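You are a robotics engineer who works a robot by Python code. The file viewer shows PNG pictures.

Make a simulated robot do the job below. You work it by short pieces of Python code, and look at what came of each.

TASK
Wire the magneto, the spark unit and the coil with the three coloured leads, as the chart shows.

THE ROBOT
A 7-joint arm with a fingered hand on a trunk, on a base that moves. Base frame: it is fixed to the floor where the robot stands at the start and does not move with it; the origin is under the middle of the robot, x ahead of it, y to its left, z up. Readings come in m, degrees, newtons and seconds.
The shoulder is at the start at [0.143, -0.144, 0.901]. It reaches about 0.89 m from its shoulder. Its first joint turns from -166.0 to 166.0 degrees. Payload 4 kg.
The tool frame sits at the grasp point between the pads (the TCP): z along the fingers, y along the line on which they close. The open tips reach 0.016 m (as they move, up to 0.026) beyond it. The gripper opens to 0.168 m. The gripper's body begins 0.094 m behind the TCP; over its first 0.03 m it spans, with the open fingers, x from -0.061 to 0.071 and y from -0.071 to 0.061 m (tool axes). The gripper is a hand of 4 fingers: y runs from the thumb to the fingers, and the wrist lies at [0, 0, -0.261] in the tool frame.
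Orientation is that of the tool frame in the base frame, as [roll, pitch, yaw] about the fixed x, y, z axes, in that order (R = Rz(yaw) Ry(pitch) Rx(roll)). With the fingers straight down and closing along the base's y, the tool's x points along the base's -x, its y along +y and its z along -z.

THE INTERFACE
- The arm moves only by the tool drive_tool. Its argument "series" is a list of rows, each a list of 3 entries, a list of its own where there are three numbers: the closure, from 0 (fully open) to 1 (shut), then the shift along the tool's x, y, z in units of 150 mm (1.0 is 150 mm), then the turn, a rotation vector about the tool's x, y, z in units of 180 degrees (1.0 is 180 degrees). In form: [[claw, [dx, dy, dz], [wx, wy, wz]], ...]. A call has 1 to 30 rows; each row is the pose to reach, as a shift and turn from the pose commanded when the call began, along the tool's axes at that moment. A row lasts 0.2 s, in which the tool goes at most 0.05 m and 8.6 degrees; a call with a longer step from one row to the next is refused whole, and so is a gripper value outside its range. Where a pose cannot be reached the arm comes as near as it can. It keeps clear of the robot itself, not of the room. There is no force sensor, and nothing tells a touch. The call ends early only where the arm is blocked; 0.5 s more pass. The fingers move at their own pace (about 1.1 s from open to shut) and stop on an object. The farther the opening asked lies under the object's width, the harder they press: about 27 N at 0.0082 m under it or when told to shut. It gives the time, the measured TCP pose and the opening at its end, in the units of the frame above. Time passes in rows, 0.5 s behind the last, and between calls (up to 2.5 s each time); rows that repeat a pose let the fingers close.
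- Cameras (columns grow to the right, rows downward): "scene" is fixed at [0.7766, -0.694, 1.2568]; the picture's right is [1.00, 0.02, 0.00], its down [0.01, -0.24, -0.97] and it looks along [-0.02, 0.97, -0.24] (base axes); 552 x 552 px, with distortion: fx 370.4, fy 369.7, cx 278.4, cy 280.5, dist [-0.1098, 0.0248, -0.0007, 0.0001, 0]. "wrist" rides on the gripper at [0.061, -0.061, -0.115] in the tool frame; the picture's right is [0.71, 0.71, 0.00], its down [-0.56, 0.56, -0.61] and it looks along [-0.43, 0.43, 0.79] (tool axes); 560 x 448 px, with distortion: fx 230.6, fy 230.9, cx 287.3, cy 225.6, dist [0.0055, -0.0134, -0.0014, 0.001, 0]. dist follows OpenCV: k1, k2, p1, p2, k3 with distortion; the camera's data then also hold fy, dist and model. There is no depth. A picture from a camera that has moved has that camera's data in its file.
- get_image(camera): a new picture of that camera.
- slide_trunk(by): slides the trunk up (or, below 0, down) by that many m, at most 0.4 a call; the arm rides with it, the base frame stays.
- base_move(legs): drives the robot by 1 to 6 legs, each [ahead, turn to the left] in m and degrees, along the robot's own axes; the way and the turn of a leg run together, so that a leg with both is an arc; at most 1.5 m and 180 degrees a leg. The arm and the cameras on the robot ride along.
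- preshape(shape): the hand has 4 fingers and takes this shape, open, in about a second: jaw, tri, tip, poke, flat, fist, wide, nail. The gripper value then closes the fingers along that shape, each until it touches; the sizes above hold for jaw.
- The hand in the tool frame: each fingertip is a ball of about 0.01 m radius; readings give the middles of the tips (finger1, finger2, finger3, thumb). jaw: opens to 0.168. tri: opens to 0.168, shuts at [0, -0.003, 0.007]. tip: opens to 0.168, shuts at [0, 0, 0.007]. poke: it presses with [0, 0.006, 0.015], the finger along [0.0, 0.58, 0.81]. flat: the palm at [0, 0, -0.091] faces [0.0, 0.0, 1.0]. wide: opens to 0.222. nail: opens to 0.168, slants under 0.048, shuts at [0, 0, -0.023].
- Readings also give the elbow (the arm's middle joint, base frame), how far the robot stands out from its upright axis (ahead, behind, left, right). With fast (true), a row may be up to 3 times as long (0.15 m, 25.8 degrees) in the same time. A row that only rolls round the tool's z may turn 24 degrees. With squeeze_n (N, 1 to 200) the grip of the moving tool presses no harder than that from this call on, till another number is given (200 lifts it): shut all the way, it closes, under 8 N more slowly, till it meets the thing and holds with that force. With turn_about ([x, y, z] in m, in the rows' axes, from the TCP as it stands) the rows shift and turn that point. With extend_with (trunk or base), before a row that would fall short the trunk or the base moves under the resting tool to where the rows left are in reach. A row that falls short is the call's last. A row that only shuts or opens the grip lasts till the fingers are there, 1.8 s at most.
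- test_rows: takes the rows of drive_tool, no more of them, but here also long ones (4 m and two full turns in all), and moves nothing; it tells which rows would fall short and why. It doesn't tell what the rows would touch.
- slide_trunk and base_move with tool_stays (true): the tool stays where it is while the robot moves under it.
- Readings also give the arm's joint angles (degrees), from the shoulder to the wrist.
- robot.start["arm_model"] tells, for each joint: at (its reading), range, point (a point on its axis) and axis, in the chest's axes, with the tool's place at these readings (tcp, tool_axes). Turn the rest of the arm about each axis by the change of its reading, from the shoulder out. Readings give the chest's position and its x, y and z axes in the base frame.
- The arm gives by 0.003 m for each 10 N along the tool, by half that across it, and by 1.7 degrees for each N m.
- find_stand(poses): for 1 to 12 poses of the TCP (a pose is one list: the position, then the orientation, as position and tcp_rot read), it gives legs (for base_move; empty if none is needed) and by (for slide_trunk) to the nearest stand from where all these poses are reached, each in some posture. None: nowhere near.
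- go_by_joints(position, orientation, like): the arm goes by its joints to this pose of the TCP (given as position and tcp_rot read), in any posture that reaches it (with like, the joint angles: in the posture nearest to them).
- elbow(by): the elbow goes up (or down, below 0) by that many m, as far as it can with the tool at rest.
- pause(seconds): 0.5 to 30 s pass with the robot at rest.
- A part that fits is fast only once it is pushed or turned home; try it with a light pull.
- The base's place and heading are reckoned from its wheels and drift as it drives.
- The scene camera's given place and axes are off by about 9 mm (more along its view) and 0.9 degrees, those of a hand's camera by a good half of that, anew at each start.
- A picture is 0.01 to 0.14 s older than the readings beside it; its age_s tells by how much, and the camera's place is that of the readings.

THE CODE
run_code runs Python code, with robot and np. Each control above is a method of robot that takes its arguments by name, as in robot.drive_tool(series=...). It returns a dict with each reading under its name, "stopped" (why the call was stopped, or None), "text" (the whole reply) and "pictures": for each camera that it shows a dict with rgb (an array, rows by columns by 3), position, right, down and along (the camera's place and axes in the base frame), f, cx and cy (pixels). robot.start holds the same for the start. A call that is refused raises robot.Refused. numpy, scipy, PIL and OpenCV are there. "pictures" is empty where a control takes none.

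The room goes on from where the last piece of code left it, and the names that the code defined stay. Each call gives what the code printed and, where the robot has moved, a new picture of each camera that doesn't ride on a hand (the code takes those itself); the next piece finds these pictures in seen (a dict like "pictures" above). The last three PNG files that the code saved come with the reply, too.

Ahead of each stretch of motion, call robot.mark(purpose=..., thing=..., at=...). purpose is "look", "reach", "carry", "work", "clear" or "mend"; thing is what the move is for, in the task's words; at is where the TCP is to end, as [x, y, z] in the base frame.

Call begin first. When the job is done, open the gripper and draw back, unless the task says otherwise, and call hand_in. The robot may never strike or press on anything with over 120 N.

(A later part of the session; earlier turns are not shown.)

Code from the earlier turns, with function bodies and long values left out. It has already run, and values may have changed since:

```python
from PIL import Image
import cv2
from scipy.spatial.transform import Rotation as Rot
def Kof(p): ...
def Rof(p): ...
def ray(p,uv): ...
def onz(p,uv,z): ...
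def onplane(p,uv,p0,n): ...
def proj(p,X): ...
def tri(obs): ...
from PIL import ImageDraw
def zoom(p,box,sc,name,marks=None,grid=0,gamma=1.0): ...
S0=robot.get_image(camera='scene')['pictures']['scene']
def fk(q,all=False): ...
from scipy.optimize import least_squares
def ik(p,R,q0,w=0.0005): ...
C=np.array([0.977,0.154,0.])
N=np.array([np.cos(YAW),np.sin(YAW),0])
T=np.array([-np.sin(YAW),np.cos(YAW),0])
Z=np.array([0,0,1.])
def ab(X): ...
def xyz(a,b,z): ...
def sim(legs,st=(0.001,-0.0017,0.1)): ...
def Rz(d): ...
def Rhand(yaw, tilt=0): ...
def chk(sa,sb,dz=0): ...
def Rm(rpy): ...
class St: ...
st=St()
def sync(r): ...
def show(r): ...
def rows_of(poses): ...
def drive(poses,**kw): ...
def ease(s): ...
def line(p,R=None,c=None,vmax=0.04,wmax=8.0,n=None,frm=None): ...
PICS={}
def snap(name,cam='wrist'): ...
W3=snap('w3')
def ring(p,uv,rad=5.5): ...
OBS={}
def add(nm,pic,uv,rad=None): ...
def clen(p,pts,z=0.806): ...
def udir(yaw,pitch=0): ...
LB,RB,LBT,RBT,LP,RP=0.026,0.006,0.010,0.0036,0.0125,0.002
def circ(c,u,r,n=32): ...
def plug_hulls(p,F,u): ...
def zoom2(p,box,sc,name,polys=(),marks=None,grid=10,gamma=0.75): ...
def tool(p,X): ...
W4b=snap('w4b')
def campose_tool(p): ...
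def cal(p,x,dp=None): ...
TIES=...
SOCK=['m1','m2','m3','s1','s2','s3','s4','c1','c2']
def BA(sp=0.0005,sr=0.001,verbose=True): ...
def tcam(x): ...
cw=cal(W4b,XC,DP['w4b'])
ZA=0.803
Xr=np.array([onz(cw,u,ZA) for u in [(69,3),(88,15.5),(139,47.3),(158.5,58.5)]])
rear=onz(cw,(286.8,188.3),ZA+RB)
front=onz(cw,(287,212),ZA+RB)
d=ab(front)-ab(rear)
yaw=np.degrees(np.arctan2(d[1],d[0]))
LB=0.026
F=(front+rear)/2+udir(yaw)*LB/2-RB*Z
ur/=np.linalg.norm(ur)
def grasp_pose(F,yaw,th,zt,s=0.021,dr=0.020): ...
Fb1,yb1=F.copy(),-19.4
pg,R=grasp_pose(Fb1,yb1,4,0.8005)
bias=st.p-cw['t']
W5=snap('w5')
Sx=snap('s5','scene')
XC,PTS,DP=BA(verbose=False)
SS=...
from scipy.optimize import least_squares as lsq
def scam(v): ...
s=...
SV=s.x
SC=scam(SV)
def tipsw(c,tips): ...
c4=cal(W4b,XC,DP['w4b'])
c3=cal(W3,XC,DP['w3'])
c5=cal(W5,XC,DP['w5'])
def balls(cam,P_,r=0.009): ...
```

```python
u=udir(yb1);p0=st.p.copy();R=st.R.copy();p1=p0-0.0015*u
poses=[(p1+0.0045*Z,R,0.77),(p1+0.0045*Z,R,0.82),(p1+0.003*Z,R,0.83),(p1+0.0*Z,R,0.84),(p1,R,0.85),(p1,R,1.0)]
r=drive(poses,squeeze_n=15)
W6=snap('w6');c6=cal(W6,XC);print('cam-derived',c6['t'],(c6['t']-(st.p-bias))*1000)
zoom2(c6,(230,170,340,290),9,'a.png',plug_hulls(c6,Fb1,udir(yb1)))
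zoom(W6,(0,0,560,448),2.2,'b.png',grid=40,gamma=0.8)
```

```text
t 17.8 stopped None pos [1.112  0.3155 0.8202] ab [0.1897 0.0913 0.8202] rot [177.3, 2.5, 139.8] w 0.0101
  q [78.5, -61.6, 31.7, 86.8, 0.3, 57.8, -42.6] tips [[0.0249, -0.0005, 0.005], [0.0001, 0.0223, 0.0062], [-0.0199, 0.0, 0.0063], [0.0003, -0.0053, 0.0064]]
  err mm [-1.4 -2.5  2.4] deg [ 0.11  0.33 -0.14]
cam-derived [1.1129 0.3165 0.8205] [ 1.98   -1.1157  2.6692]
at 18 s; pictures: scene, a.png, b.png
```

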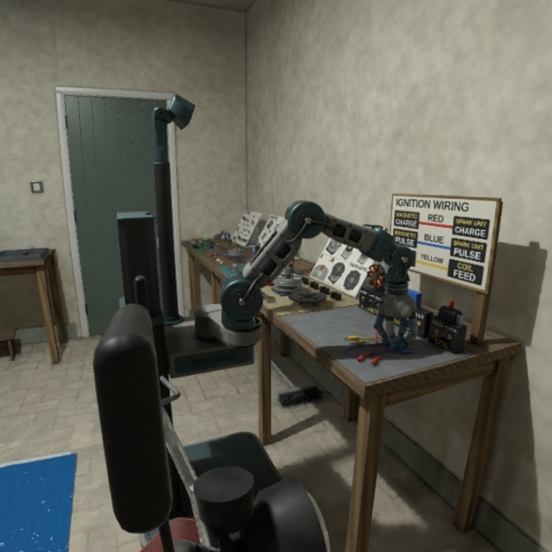

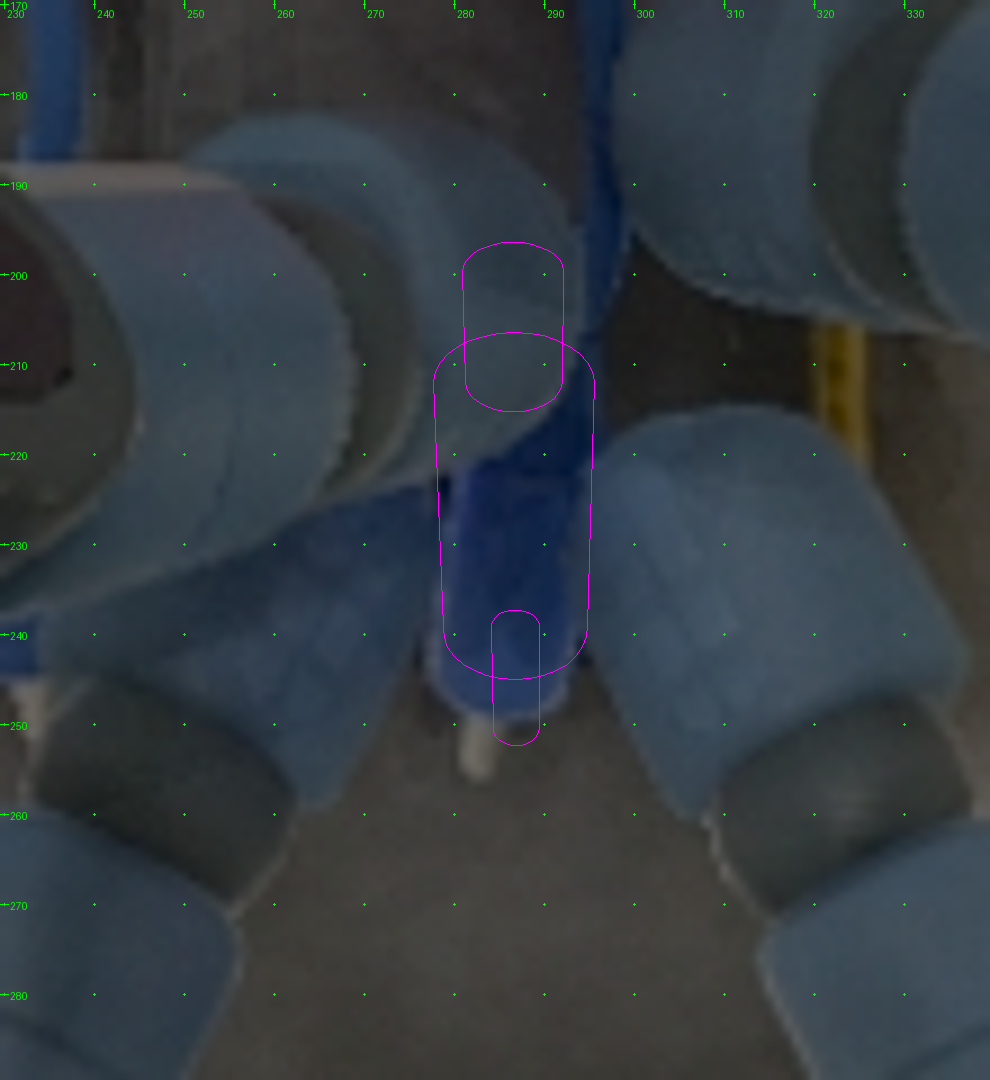

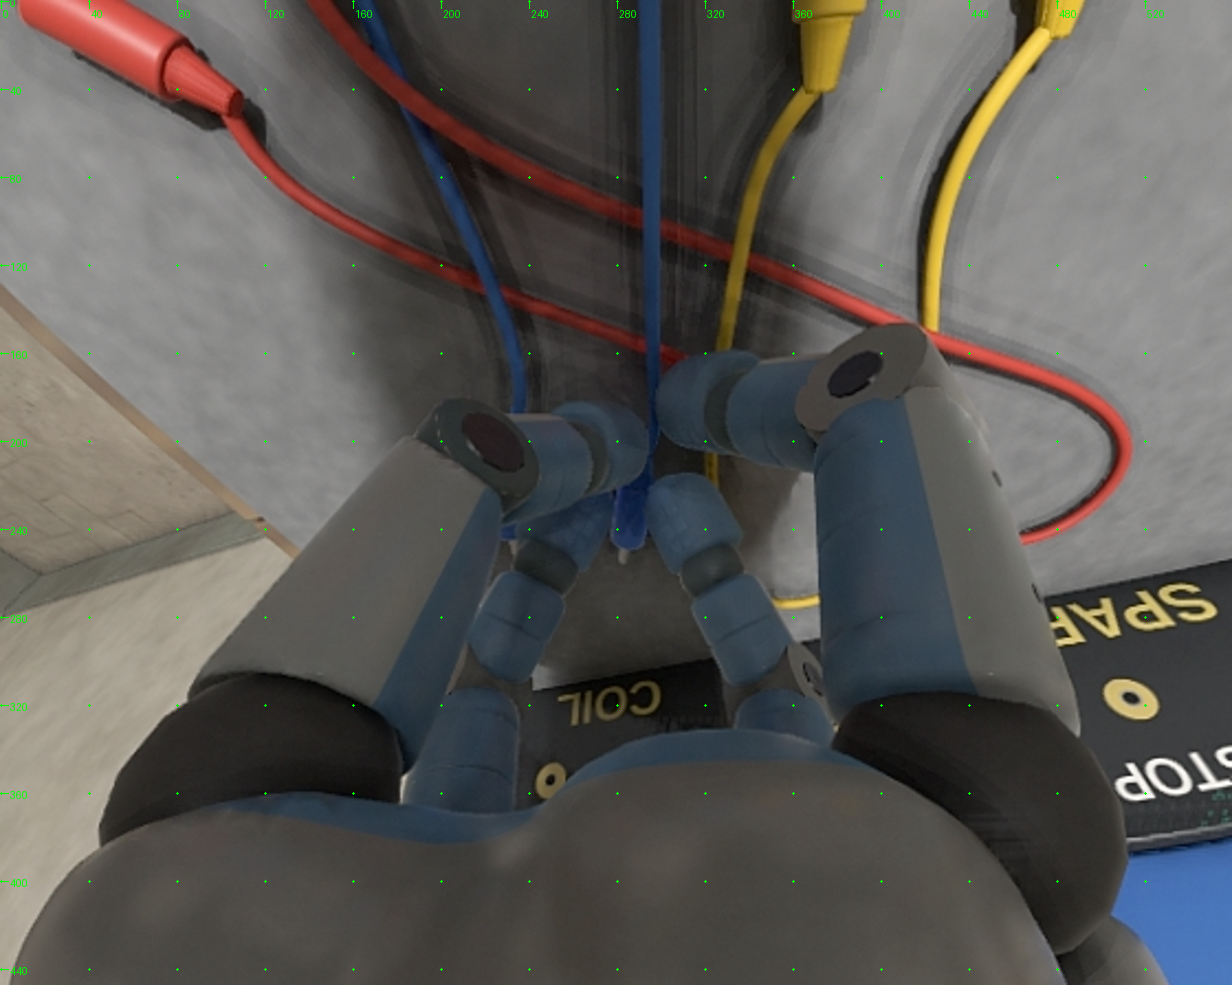

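```python
robot.mark(purpose='carry',thing='blue lead, first plug to spark unit PULSE',at=xyz(0.283,0.274,0.858).tolist())
p0=st.p.copy()
r=drive([(p0+0.004*Z,R,1),(p0+0.009*Z,R,1),(p0+0.014*Z,R,1),(p0+0.016*Z,R,1)])
W7=snap('w7');c7=cal(W7,XC);print('cam-derived',c7['t'],(c7['t']-(st.p-bias))*1000)
zoom(c7,(230,170,340,290),9,'a.png',grid=10,gamma=0.6)
zoom(W7,(0,0,560,448),2.2,'b.png',grid=40,gamma=0.8)
Sx=snap('s7','scene');zoom(Sx,(365,300,430,365),15,'c.png',grid=5,gamma=0.6)
```

```text
t 19.3 stopped None pos [1.1129 0.3174 0.8353] ab [0.1913 0.0927 0.8353] rot [177.4, 2.6, 139.8] w 0.0023
  q [78.0, -61.3, 30.1, 86.3, 0.3, 59.8, -42.5] tips [[0.0185, -0.0001, 0.0067], [0.0005, 0.014, 0.0067], [-0.0163, -0.0007, 0.0067], [0.0002, -0.0055, 0.0071]]
  err mm [-0.5 -0.6  1.5] deg [-0.03  0.32 -0.14]
cam-derived [1.1115 0.3181 0.8351] [0.5585 0.4892 1.2438]
at 19 s; pictures: scene, a.png, b.png, c.png
```

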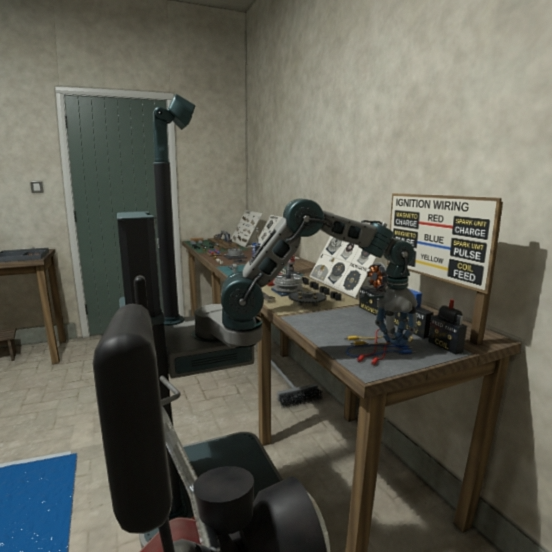

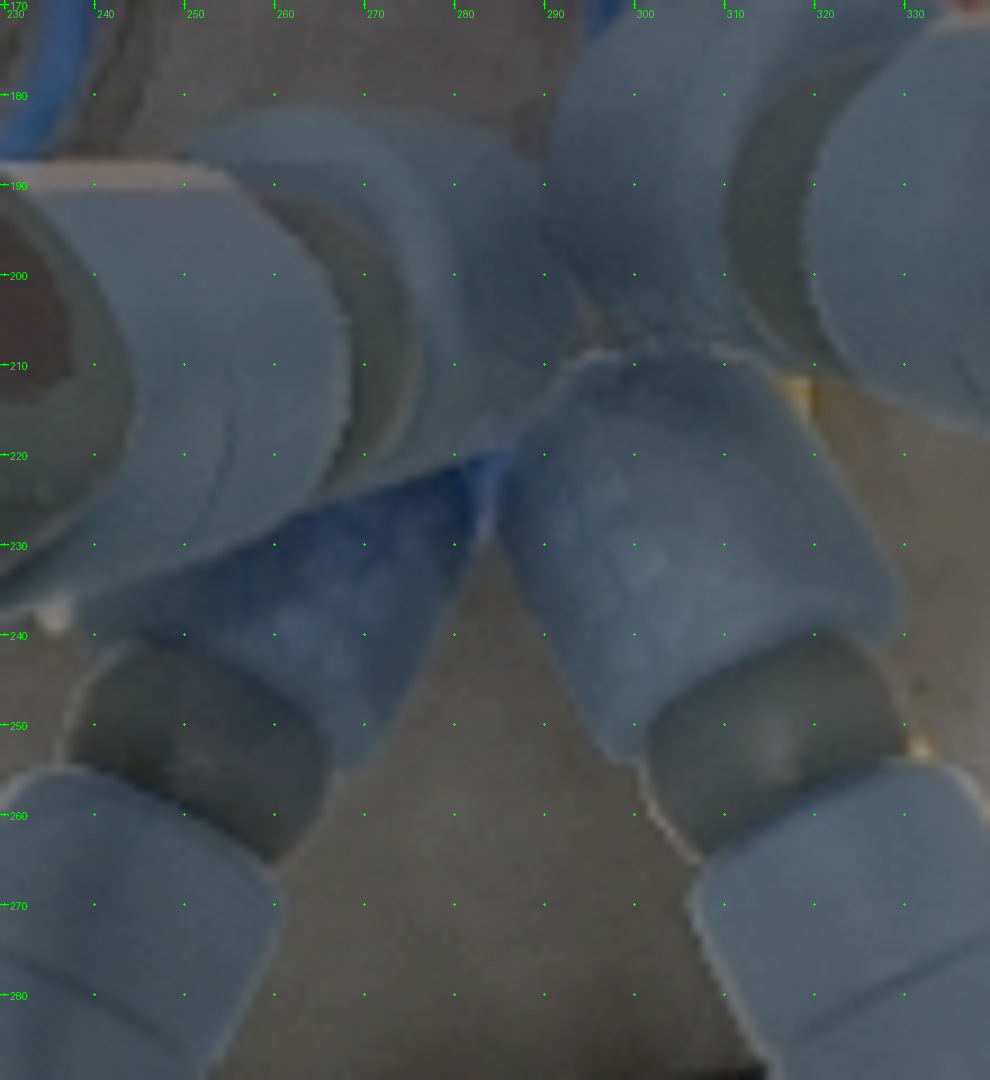

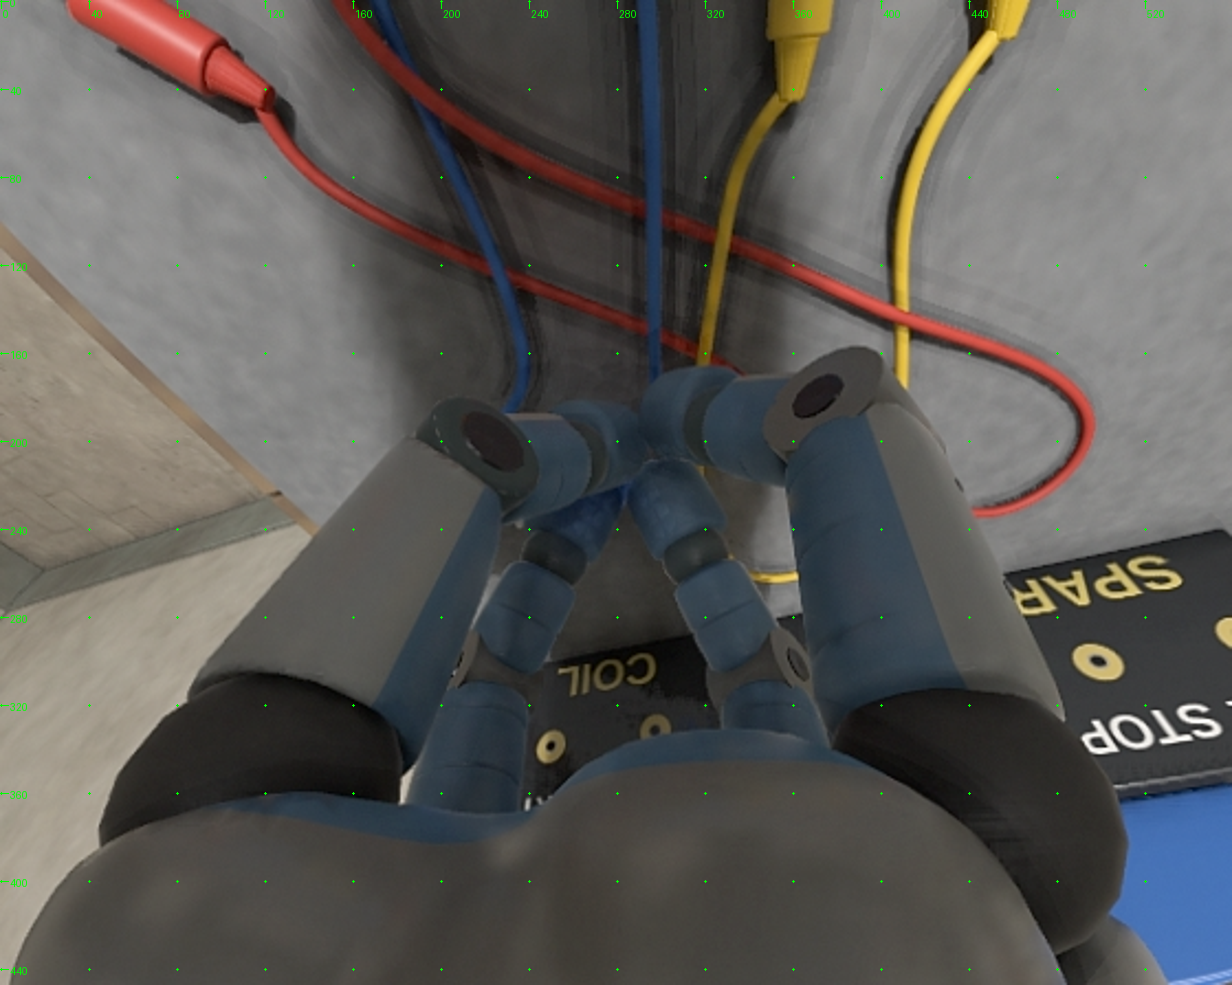

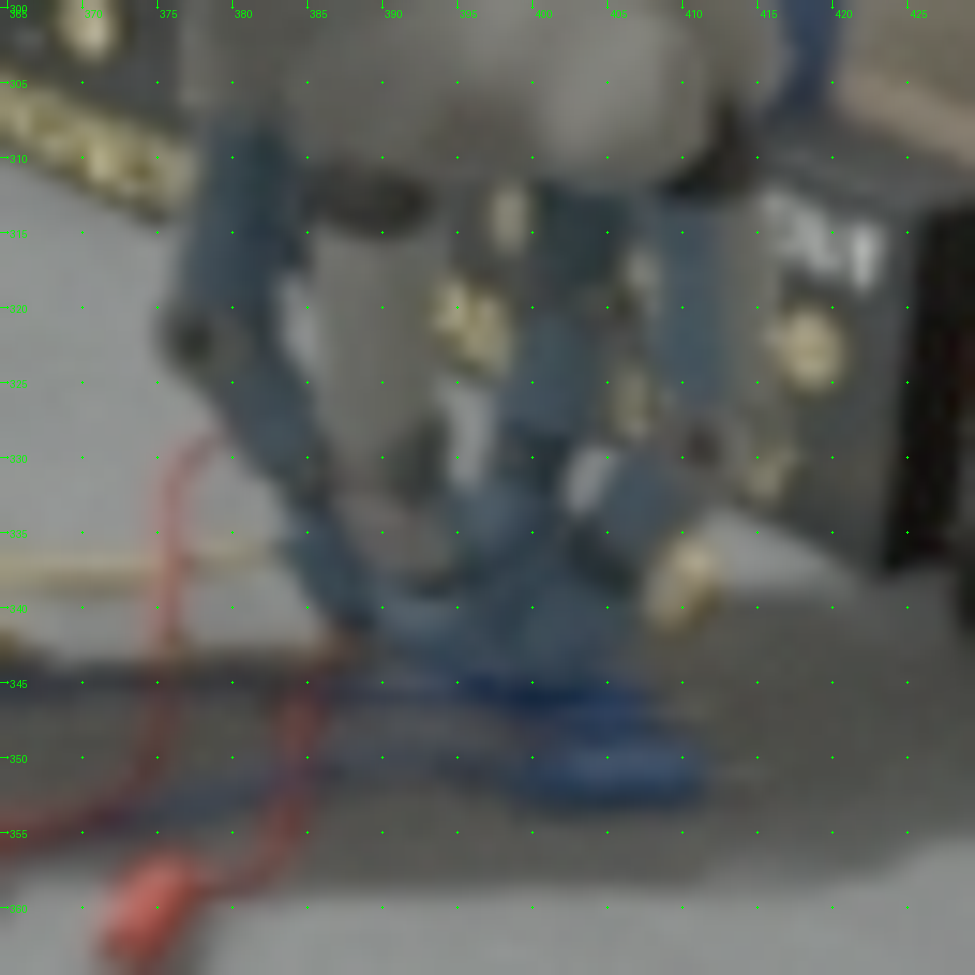

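```python
robot.mark(purpose='mend',thing='blue lead, first plug',at=(st.p-0.015*Z).tolist())
r=drive([(st.p,R,0.78)],squeeze_n=200)
W8=snap('w8');c8=cal(W8,XC);print('cam-derived',c8['t'],(c8['t']-(st.p-bias))*1000)
zoom2(c8,(210,130,360,280),7,'a.png',plug_hulls(c8,Fb1,udir(yb1)),gamma=0.6)
zoom(W8,(0,0,560,448),2.2,'b.png',grid=40,gamma=0.8)
```

```text
t 20.1 stopped None pos [1.1129 0.3174 0.8352] ab [0.1913 0.0927 0.8352] rot [177.4, 2.6, 139.8] w 0.0372
  q [78.0, -61.3, 30.1, 86.3, 0.3, 59.7, -42.5] tips [[0.027, 0.0002, 0.0077], [0.0007, 0.0269, 0.0074], [-0.0284, -0.0002, 0.0057], [-0.0001, -0.0286, 0.0059]]
  err mm [-0.5 -0.6  1.4] deg [-0.03  0.32 -0.14]
cam-derived [1.1115 0.3181 0.8349] [0.5657 0.4955 1.0504]
at 20 s; pictures: scene, a.png, b.png
```

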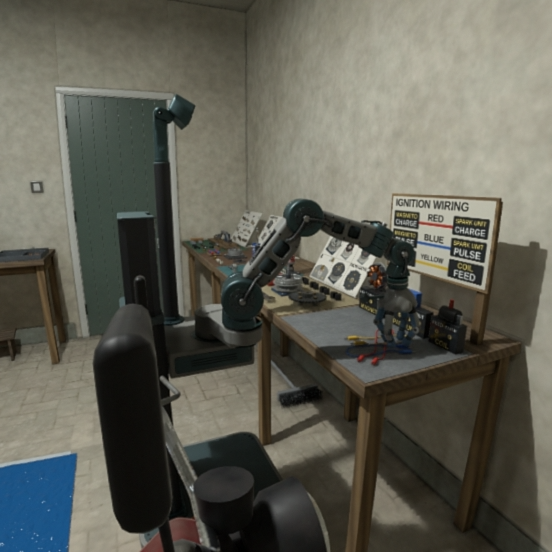

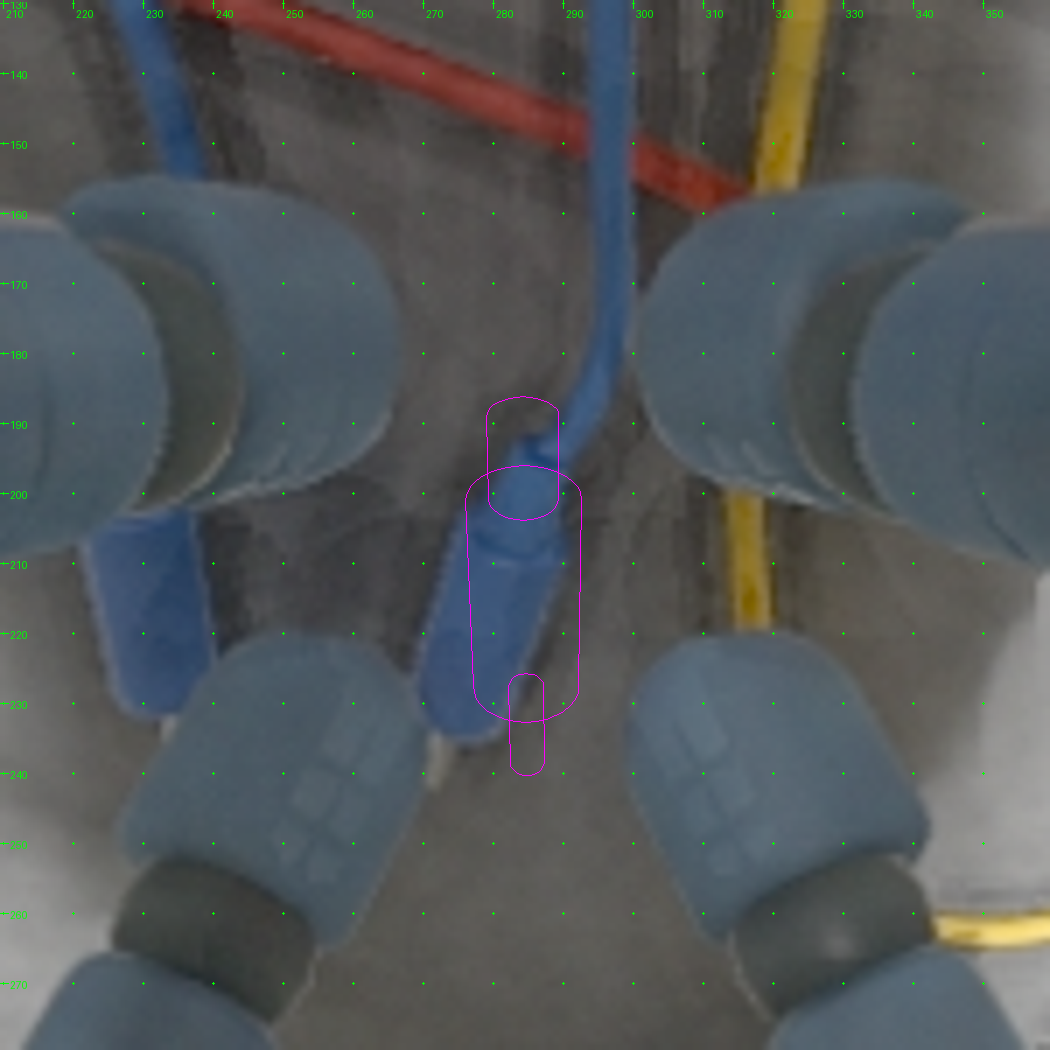

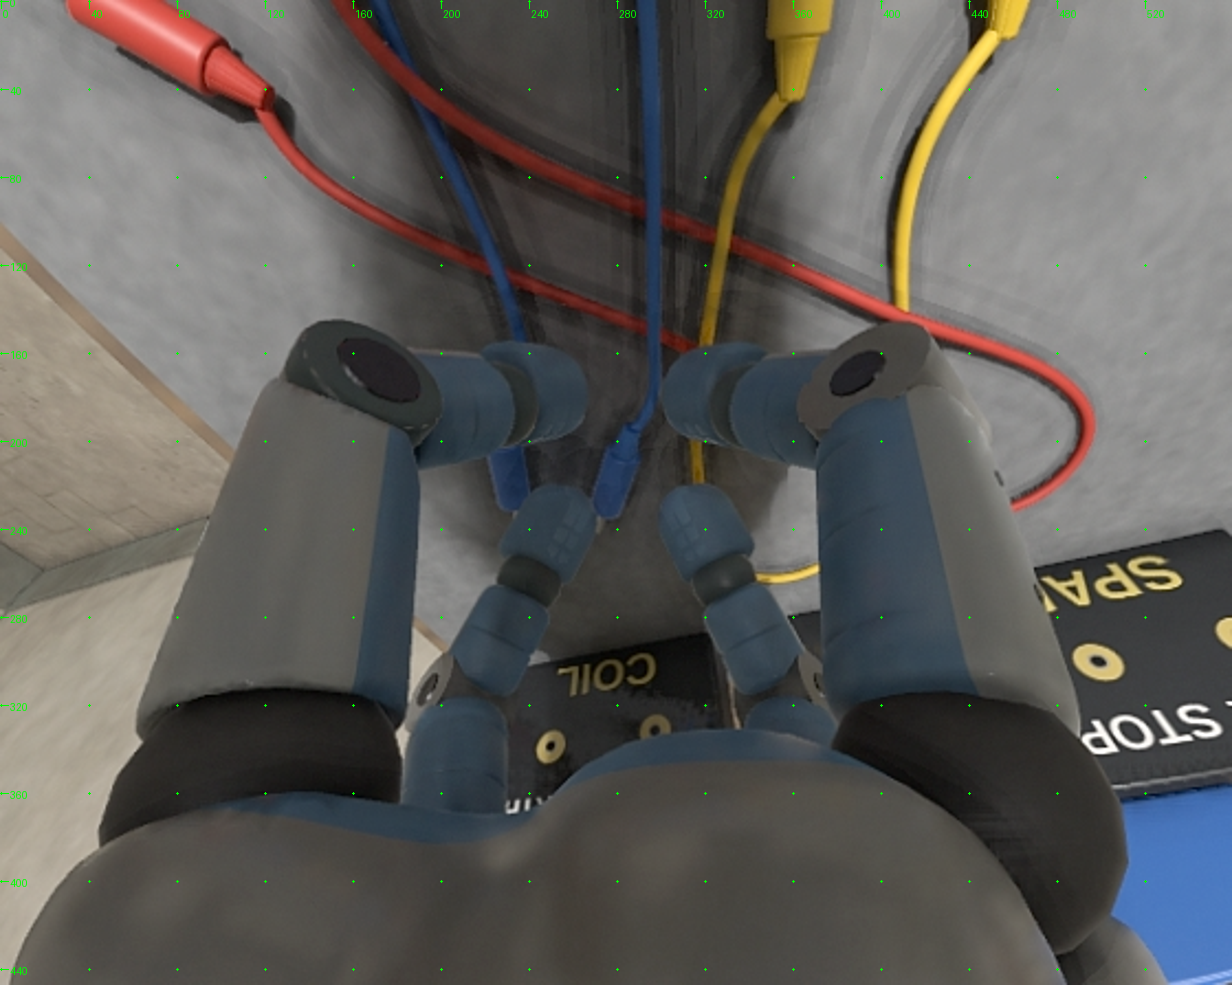

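```python
def ortho(c,a0,a1,b0,b1,z,sc=6000,gamma=0.65):
    H=int((a1-a0)*sc);Wd=int((b1-b0)*sc)
    aa=a1-(np.arange(H)+.5)/sc;bb=b1-(np.arange(Wd)+.5)/sc
    A,B=np.meshgrid(aa,bb,indexing='ij');X=C+A[...,None]*N+B[...,None]*T+z*Z
    cc=(X.reshape(-1,3)-c['position'])@Rof(c);x=cc[:,0]/cc[:,2];y=cc[:,1]/cc[:,2];k1,k2,p1,p2,k3=c['dist'];r2=x*x+y*y;g=1+k1*r2+k2*r2*r2
    u=(c['f']*(x*g+2*p1*x*y+p2*(r2+2*x*x))+c['cx']).reshape(H,Wd);v=(c['fy']*(y*g+p1*(r2+2*y*y)+2*p2*x*y)+c['cy']).reshape(H,Wd)
    im=cv2.remap(c['rgb'],u.astype(np.float32),v.astype(np.float32),cv2.INTER_CUBIC);im=Image.fromarray((255*(im/255.)**gamma).astype(np.uint8));d=ImageDraw.Draw(im)
    px=lambda a,b:((b1-b)*sc,(a1-a)*sc)
    for a in np.arange(np.ceil(a0*100),a1*100)/100:
        d.text((2,px(a,0)[1]-5),'%.2f'%a,fill=(0,255,0))
        for b in np.arange(np.ceil(b0*100),b1*100)/100:
            x,y=px(a,b);d.ellipse([x-1,y-1,x+1,y+1],fill=(0,255,0))
    for b in np.arange(np.ceil(b0*100),b1*100)/100: d.text((px(0,b)[0]-10,2),'%.2f'%b,fill=(0,255,0))
    return im,d,px,sc
def foot(o,F,yaw,s=0.021,dpre=0.0195,col=(255,0,255),hy=None):
    im,d,px,sc=o;u=udir(yaw);hu=udir(yaw if hy is None else hy);v=np.cross(Z,hu);c=F-s*u-0.0145*hu
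    for dd,w in ((dpre,1),):
        for i in (-1,1):
            for j in (-1,1):
                A=ab(c+i*dd*hu+j*dd*v);x,y=px(A[0],A[1])
                for r in (0.0105,0.006): d.ellipse([x-r*sc,y-r*sc,x+r*sc,y+r*sc],outline=col)
    vv=np.cross(Z,u);q=[px(*ab(F-a*u+b*vv)[:2]) for a,b in ((0,RB),(LB,RB),(LB,-RB),(0,-RB),(0,RB))];d.line(q,fill=col)
def plug_from(c,uvf,uvr,za):
    fr=onz(c,uvf,za+RB);re=onz(c,uvr,za+RB);d=ab(fr)-ab(re);yaw=np.degrees(np.arctan2(d[1],d[0]))
    F=(fr+re)/2+udir(yaw)*LB/2-RB*Z;print('F',ab(F),'yaw',round(yaw,1),'len',round(np.linalg.norm(d)*1000,1));return F,yaw
ZA=0.8025
Fb1,yb1=plug_from(c8,(275.3,235.3),(282.3,210),ZA)
c4=cal(W4b,XC,DP['w4b']);c3=cal(W3,XC,DP['w3'])
Fb2,yb2=plug_from(c3,(217.7,252),(216.5,238.5),ZA)
Fb2,yb2=plug_from(c5,(229,243),(224.7,215.3),ZA)
o=ortho(c8,0.12,0.26,0.0,0.17,ZA-0.003);foot(o,Fb1,yb1);foot(o,Fb2,yb2,col=(0,255,255));o[0].save('a.png')
zoom2(c8,(210,170,310,260),10,'b.png',plug_hulls(c8,Fb1,udir(yb1))+plug_hulls(c8,Fb2,udir(yb2)),gamma=0.6)
o=ortho(c3,0.0,0.30,-0.02,0.32,ZA-0.003,sc=3300);foot(o,Fb1,yb1);foot(o,Fb2,yb2,col=(0,255,255));o[0].save('c.png')
```

```text
F [0.2253 0.0733 0.8025] yaw -32.7 len 26.0
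F [0.2086 0.0463 0.8025] yaw -22.0 len 29.5
F [0.2093 0.043  0.8025] yaw -22.8 len 26.2
at 20 s; pictures: a.png, b.png, c.png
```

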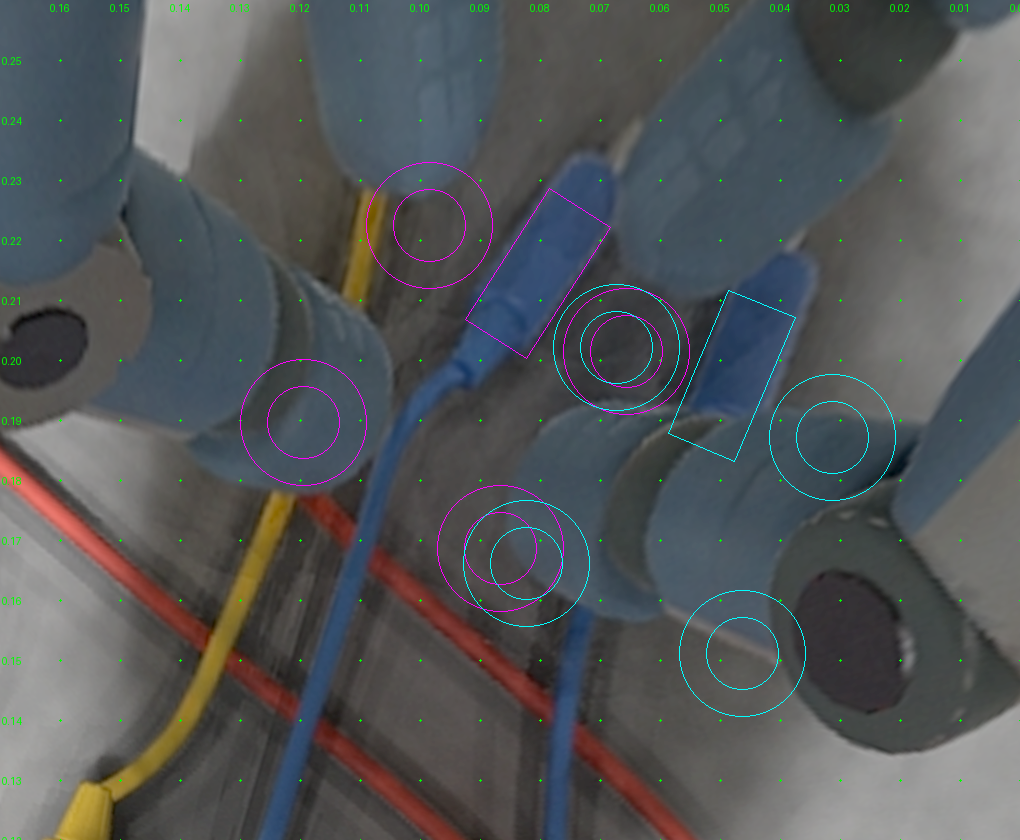

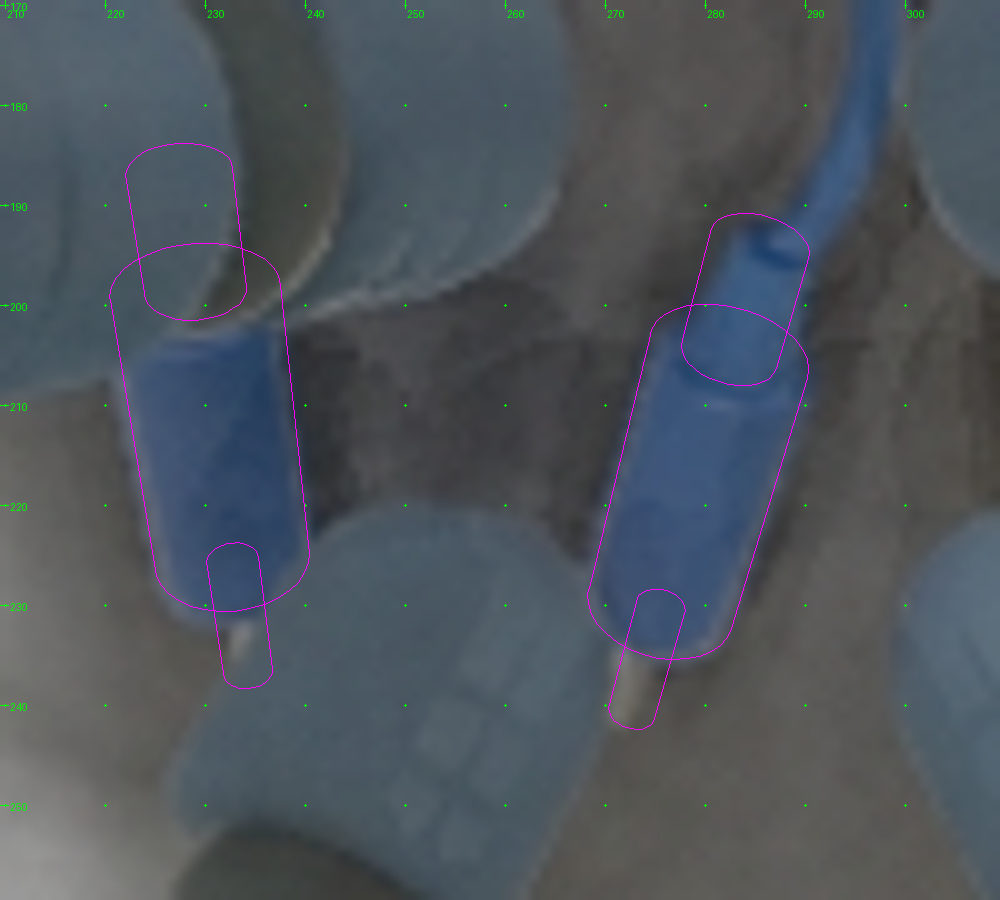

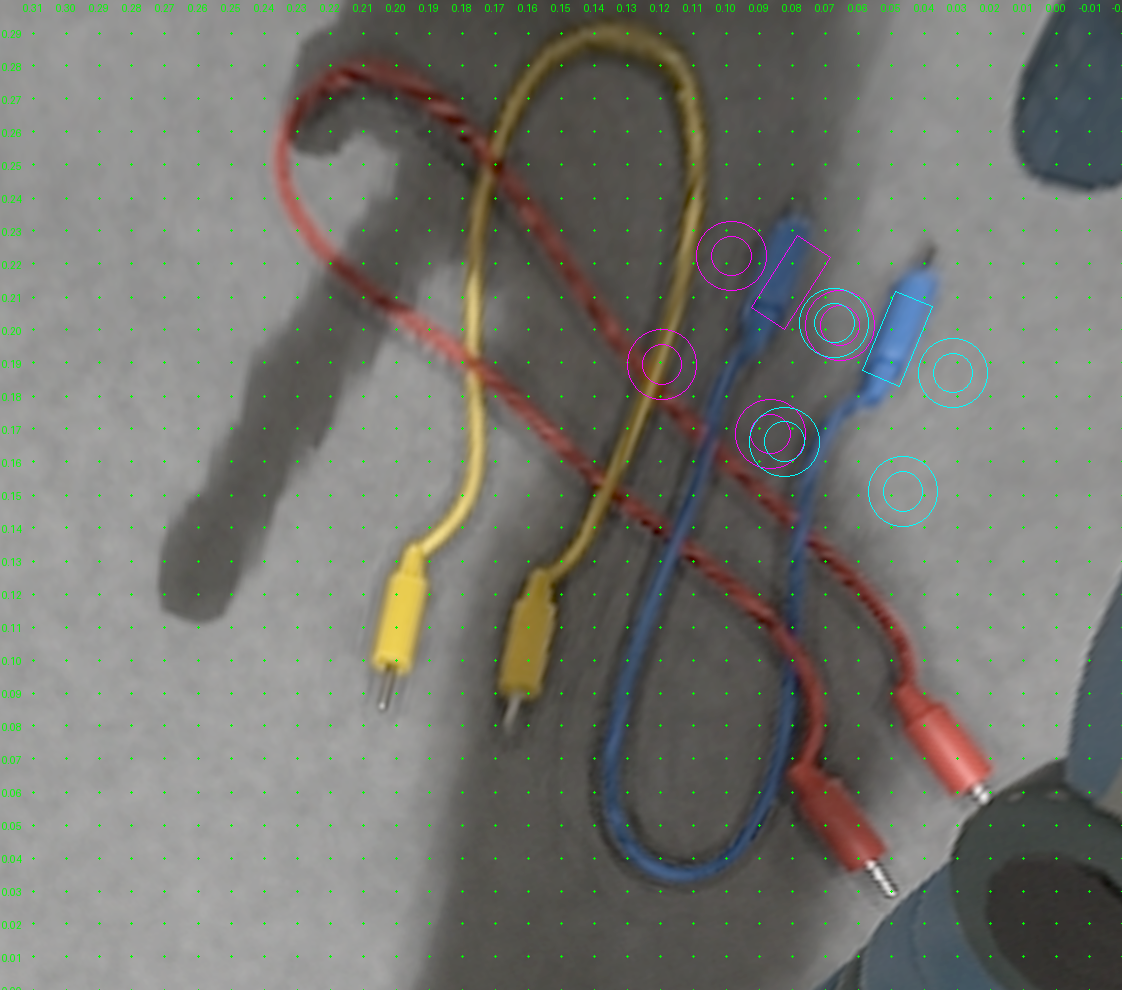

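```python
Fb2=Fb2+0.001*udir(yb2)
pg,R=grasp_pose(Fb2,yb2,4,0.7985,s=0.020)
bias=st.p-c8['t'];bias[2]=0;print(bias)
robot.mark(purpose='reach',thing='blue lead, first plug',at=pg.tolist())
p0=st.p.copy();pe=pg+bias;top=np.r_[pe[:2],p0[2]+0.006]
poses=[(p0+0.007*Z+0.1*(top-p0),st.R,0.78),(p0+0.005*Z+0.6*(top-p0),R,0.78),(top,R,0.78),(top-0.005*Z,R,0.78),(pe+0.007*Z,R,0.78),(pe+0.002*Z,R,0.78),(pe,R,0.78)]
r=drive(poses)
W9=snap('w9');c9=cal(W9,XC);print('cam-derived',c9['t'],(c9['t']-pg)*1000)
zoom2(c9,(210,150,360,300),7,'a.png',plug_hulls(c9,Fb2,udir(yb2)),gamma=0.6)
```

```text
[ 0.002  -0.0001  0.    ]
t 22.0 stopped None pos [1.115  0.2796 0.8202] ab [0.1776 0.0574 0.8202] rot [177.3, 2.6, 136.5] w 0.0376
  q [79.1, -57.5, 32.2, 86.0, 0.1, 58.2, -43.9] tips [[0.0278, 0.0003, 0.0057], [0.0007, 0.0269, 0.0074], [-0.0284, -0.0002, 0.0057], [-0.0001, -0.0286, 0.0059]]
  err mm [-3.2  1.1  4.3] deg [ 0.06  0.25 -0.07]
cam-derived [1.1151 0.2786 0.8215] [-1.1083 -0.1146  5.6048]
at 22 s; pictures: scene, a.png
```

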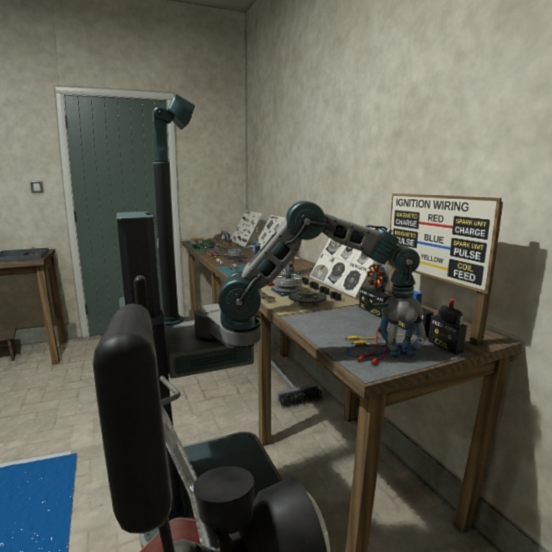

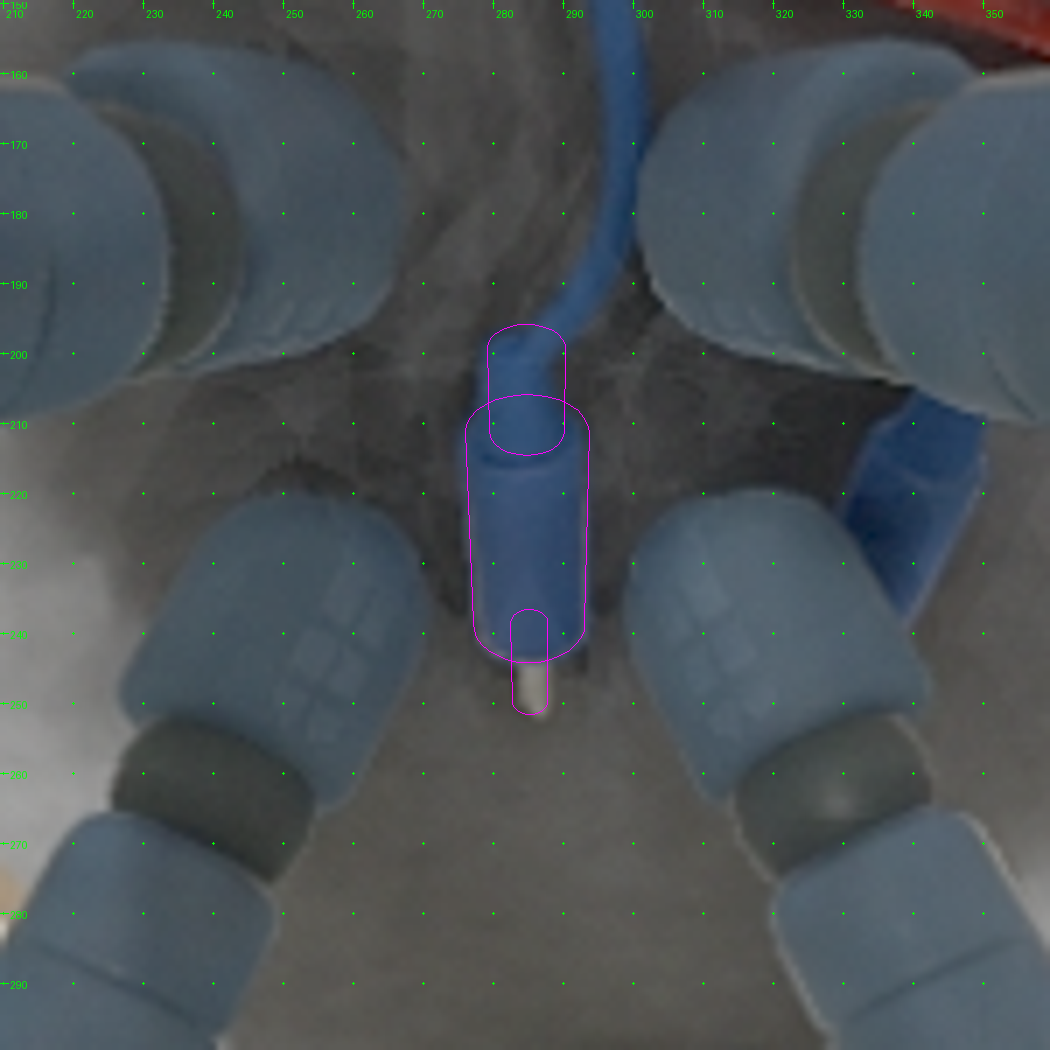

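```python
ZT=0.8045;ZA=ZT+RB
def BA(sp=0.0005,sr=0.001,verbose=False,show_pts=True):
    names=list(OBS);pics=sorted({k for o in OBS.values() for k in o})
    X0=[]
    for nm in names:
        o=OBS[nm]
        X0.append(PTS[nm] if nm in PTS else tri([(PICS[k],v) for k,v in o.items()])[0])
    def unpack(v): return v[:6],v[6:9],v[9:9+6*len(pics)].reshape(-1,6),v[9+6*len(pics):].reshape(-1,3)
    def f(v,pr=False):
        x,pl,dp,X=unpack(v);cs={k:cal(PICS[k],x,dp[i]) for i,k in enumerate(pics)};res=[x[:3]/0.004,x[3:]/0.008,dp[:,:3].ravel()/sp,dp[:,3:].ravel()/sr]
        for nm,Xi in zip(names,X):
            for k,uv in OBS[nm].items():
                e=proj(cs[k],Xi)[0]-uv;res.append(e/(0.25 if nm in SOCK else 0.7))
                if pr:print('   ',nm,k,np.round(e,2))
            if nm in SOCK:
                A=ab(Xi);res.append([(A[0]-pl[0]-pl[1]*(A[1]-0.25))/0.0004,(A[2]-pl[2])/0.0002])
            elif nm.endswith('end'): res.append([(Xi[2]-ZA)/0.001])
        E=[]
        for k,Xt,uv in TIES:
            c=cal(PICS[k],x);E.append(proj(c,c['t']+c['Rtc']@np.array(Xt))[0]-uv)
        E=np.array(E);res.append((E[0::2,0]+E[1::2,0])/2/0.5);res.append(E[:,1]/2.5)
        if pr:print('ties',np.round(E,1).tolist())
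        return np.concatenate([np.ravel(r) for r in res])
    s=least_squares(f,np.r_[XC,0.315,0,0.85,np.zeros(6*len(pics)),np.ravel(X0)],x_scale=0.001)
    x,pl,dp,X=unpack(s.x);cov=np.sqrt(np.diag(np.linalg.inv(s.jac.T@s.jac)))
    print('cost',2*s.cost,len(s.fun)-len(s.x),'cam mm',x[:3]*1000,'deg',np.degrees(x[3:]),'sd',cov[:3]*1000,np.degrees(cov[3:6]));print('plane',pl,cov[6:9])
    if verbose:f(s.x,True)
    for k,d in zip(pics,dp):print(' ',k,np.round(d[:3]*1000,2),np.round(np.degrees(d[3:]),2))
    if show_pts:
        for nm,Xi in zip(names,X):print(' ',nm,ab(Xi))
    return x,dict(zip(names,X)),dict(zip(pics,dp))
XC,PTS,DP=BA(verbose=True)
c9=cal(W9,XC)
Fb2,yb2=plug_from(c9,(285,244),(283.3,216.8),ZA)
ct=c9['t']+0.007*c9['Rtc'][:,2];u=udir(yb2);print('s now',(Fb2-ct)@u-0.0145,'lat',(Fb2-0.021*u-ct)@np.cross(Z,u))
zoom2(c9,(210,150,360,300),7,'a.png',plug_hulls(c9,Fb2,udir(yb2))+balls(c9,tipsw(c9,[[.0277,0,.007],[0,.0277,.007],[-.0277,0,.007],[0,-.0277,.007]]),0.0095),gamma=0.6)
```

```text
cost 30.375116248466515 49 cam mm [ 0.082   2.5836 -1.2565] deg [-0.0732 -0.0004 -0.0814] sd [0.7481 0.8855 0.9932] [0.179  0.1105 0.1987]
plane [ 0.3156 -0.0022  0.8491] [0.0014 0.0055 0.0012]
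    m1 w2 [0.   0.03]
    m2 w2 [-0.   -0.08]
    m3 w2 [0.   0.02]
    s1 w2 [0.2  0.02]
    s1 w4b [-0.08 -0.09]
    s4 w2 [-0.12  0.05]
    s4 w3 [ 0.21 -0.18]
    s4 w4b [-0.05  0.17]
    s2 w3 [-0.22 -0.02]
    s2 w5 [0.1  0.08]
    s3 w3 [-0.   -0.01]
    c1 w3 [ 0.2  -0.06]
    c1 w4b [-0.12  0.05]
    c2 w3 [-0.16  0.04]
    c2 w4b [ 0.23 -0.01]
    c2 w5 [-0.11 -0.09]
    y1end w2 [-0.13  0.49]
    y1end w3 [-0.45 -0.33]
    y1end w4b [ 0.67 -0.76]
    y1end w5 [-0.36  0.53]
    y2end w2 [0.19 0.63]
    y2end w3 [-0.28  0.22]
    y2end w4b [-0.17  0.59]
    y2end w5 [ 0.13 -0.53]
    r2end w3 [ 0.02 -0.09]
    r2end w4b [0.56 0.12]
    r2end w5 [-0.41 -0.03]
    b1end w3 [-0.27  0.3 ]
    b1end w4b [-0.13 -0.04]
    b1end w5 [ 0.21 -0.07]
ties [[1.3, -2.4], [-1.0, -2.3], [1.1, 2.1], [-0.5, 2.1], [4.6, -1.8], [-5.6, -1.5]]
  w2 [0.22 0.27 0.22] [ 0.01 -0.03  0.03]
  w3 [-0.2  -0.36 -0.49] [-0.02  0.03 -0.  ]
  w4b [0.39 0.66 0.05] [ 0.   -0.01 -0.  ]
  w5 [-0.4  -0.56  0.42] [ 0.02 -0.   -0.  ]
  m1 [0.3152 0.4388 0.8491]
  m2 [0.3154 0.391  0.8491]
  m3 [0.3154 0.3429 0.8491]
  s1 [0.3156 0.2755 0.8492]
  s4 [0.3158 0.1374 0.849 ]
  s2 [0.3157 0.229  0.849 ]
  s3 [0.3158 0.1836 0.8491]
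  c1 [0.316  0.0618 0.8491]
  c2 [0.3163 0.0119 0.8491]
  y1end [0.1255 0.1951 0.8108]
  y2end [0.1188 0.1573 0.8098]
  r2end [0.0852 0.05   0.8102]
  b1end [0.1864 0.0954 0.8104]
F [0.2041 0.0454 0.8105] yaw -20.7 len 25.4
s now 0.01410607169766192 lat -0.0008327507450259332
at 22 s; pictures: a.png
```

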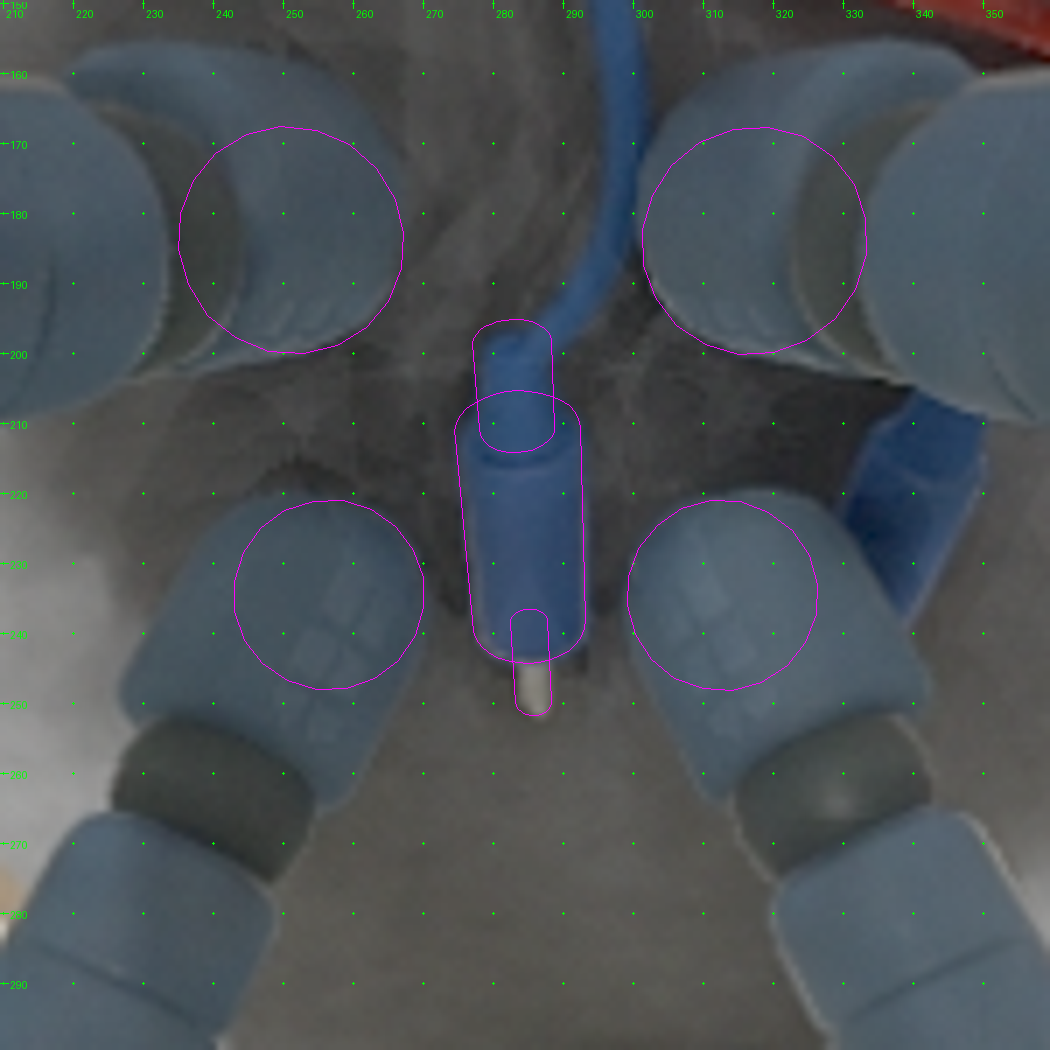

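```python
R=Rhand(24.4-21.5,2.3);v=np.cross(Z,u)
p0=st.p.copy();pe=p0-0.0068*u-0.0006*v;pe[2]=0.8195
poses=[(np.r_[p0[:2],0.8245],st.R,0.78),(np.r_[pe[:2],0.8245],R,0.78),(np.r_[pe[:2],0.821],R,0.78),(pe,R,0.78),(pe,R,0.905)]
r=drive(poses)
W10=snap('w10');c10=cal(W10,XC);print('cam-derived',c10['t'],(c10['t']-st.p)*1000)
zoom2(c10,(230,170,340,290),9,'a.png',plug_hulls(c10,Fb2,udir(yb2)),gamma=0.6)
```

```text
t 24.3 stopped None pos [1.1107 0.2774 0.8181] ab [0.1727 0.0571 0.8181] rot [178.3, 1.6, 137.8] w 0.0159
  q [78.9, -57.1, 32.1, 86.3, 0.1, 59.4, -45.3] tips [[0.0129, -0.0004, 0.0037], [-0.0001, 0.0118, 0.0029], [-0.0106, -0.0002, 0.0024], [-0.0003, -0.0124, 0.0046]]
  err mm [-0.7 -0.1 -1.4] deg [ 0.07 -0.03 -0.07]
cam-derived [1.1093 0.2772 0.8209] [-2.1293 -0.314   1.3899]
at 24 s; pictures: scene, a.png
```

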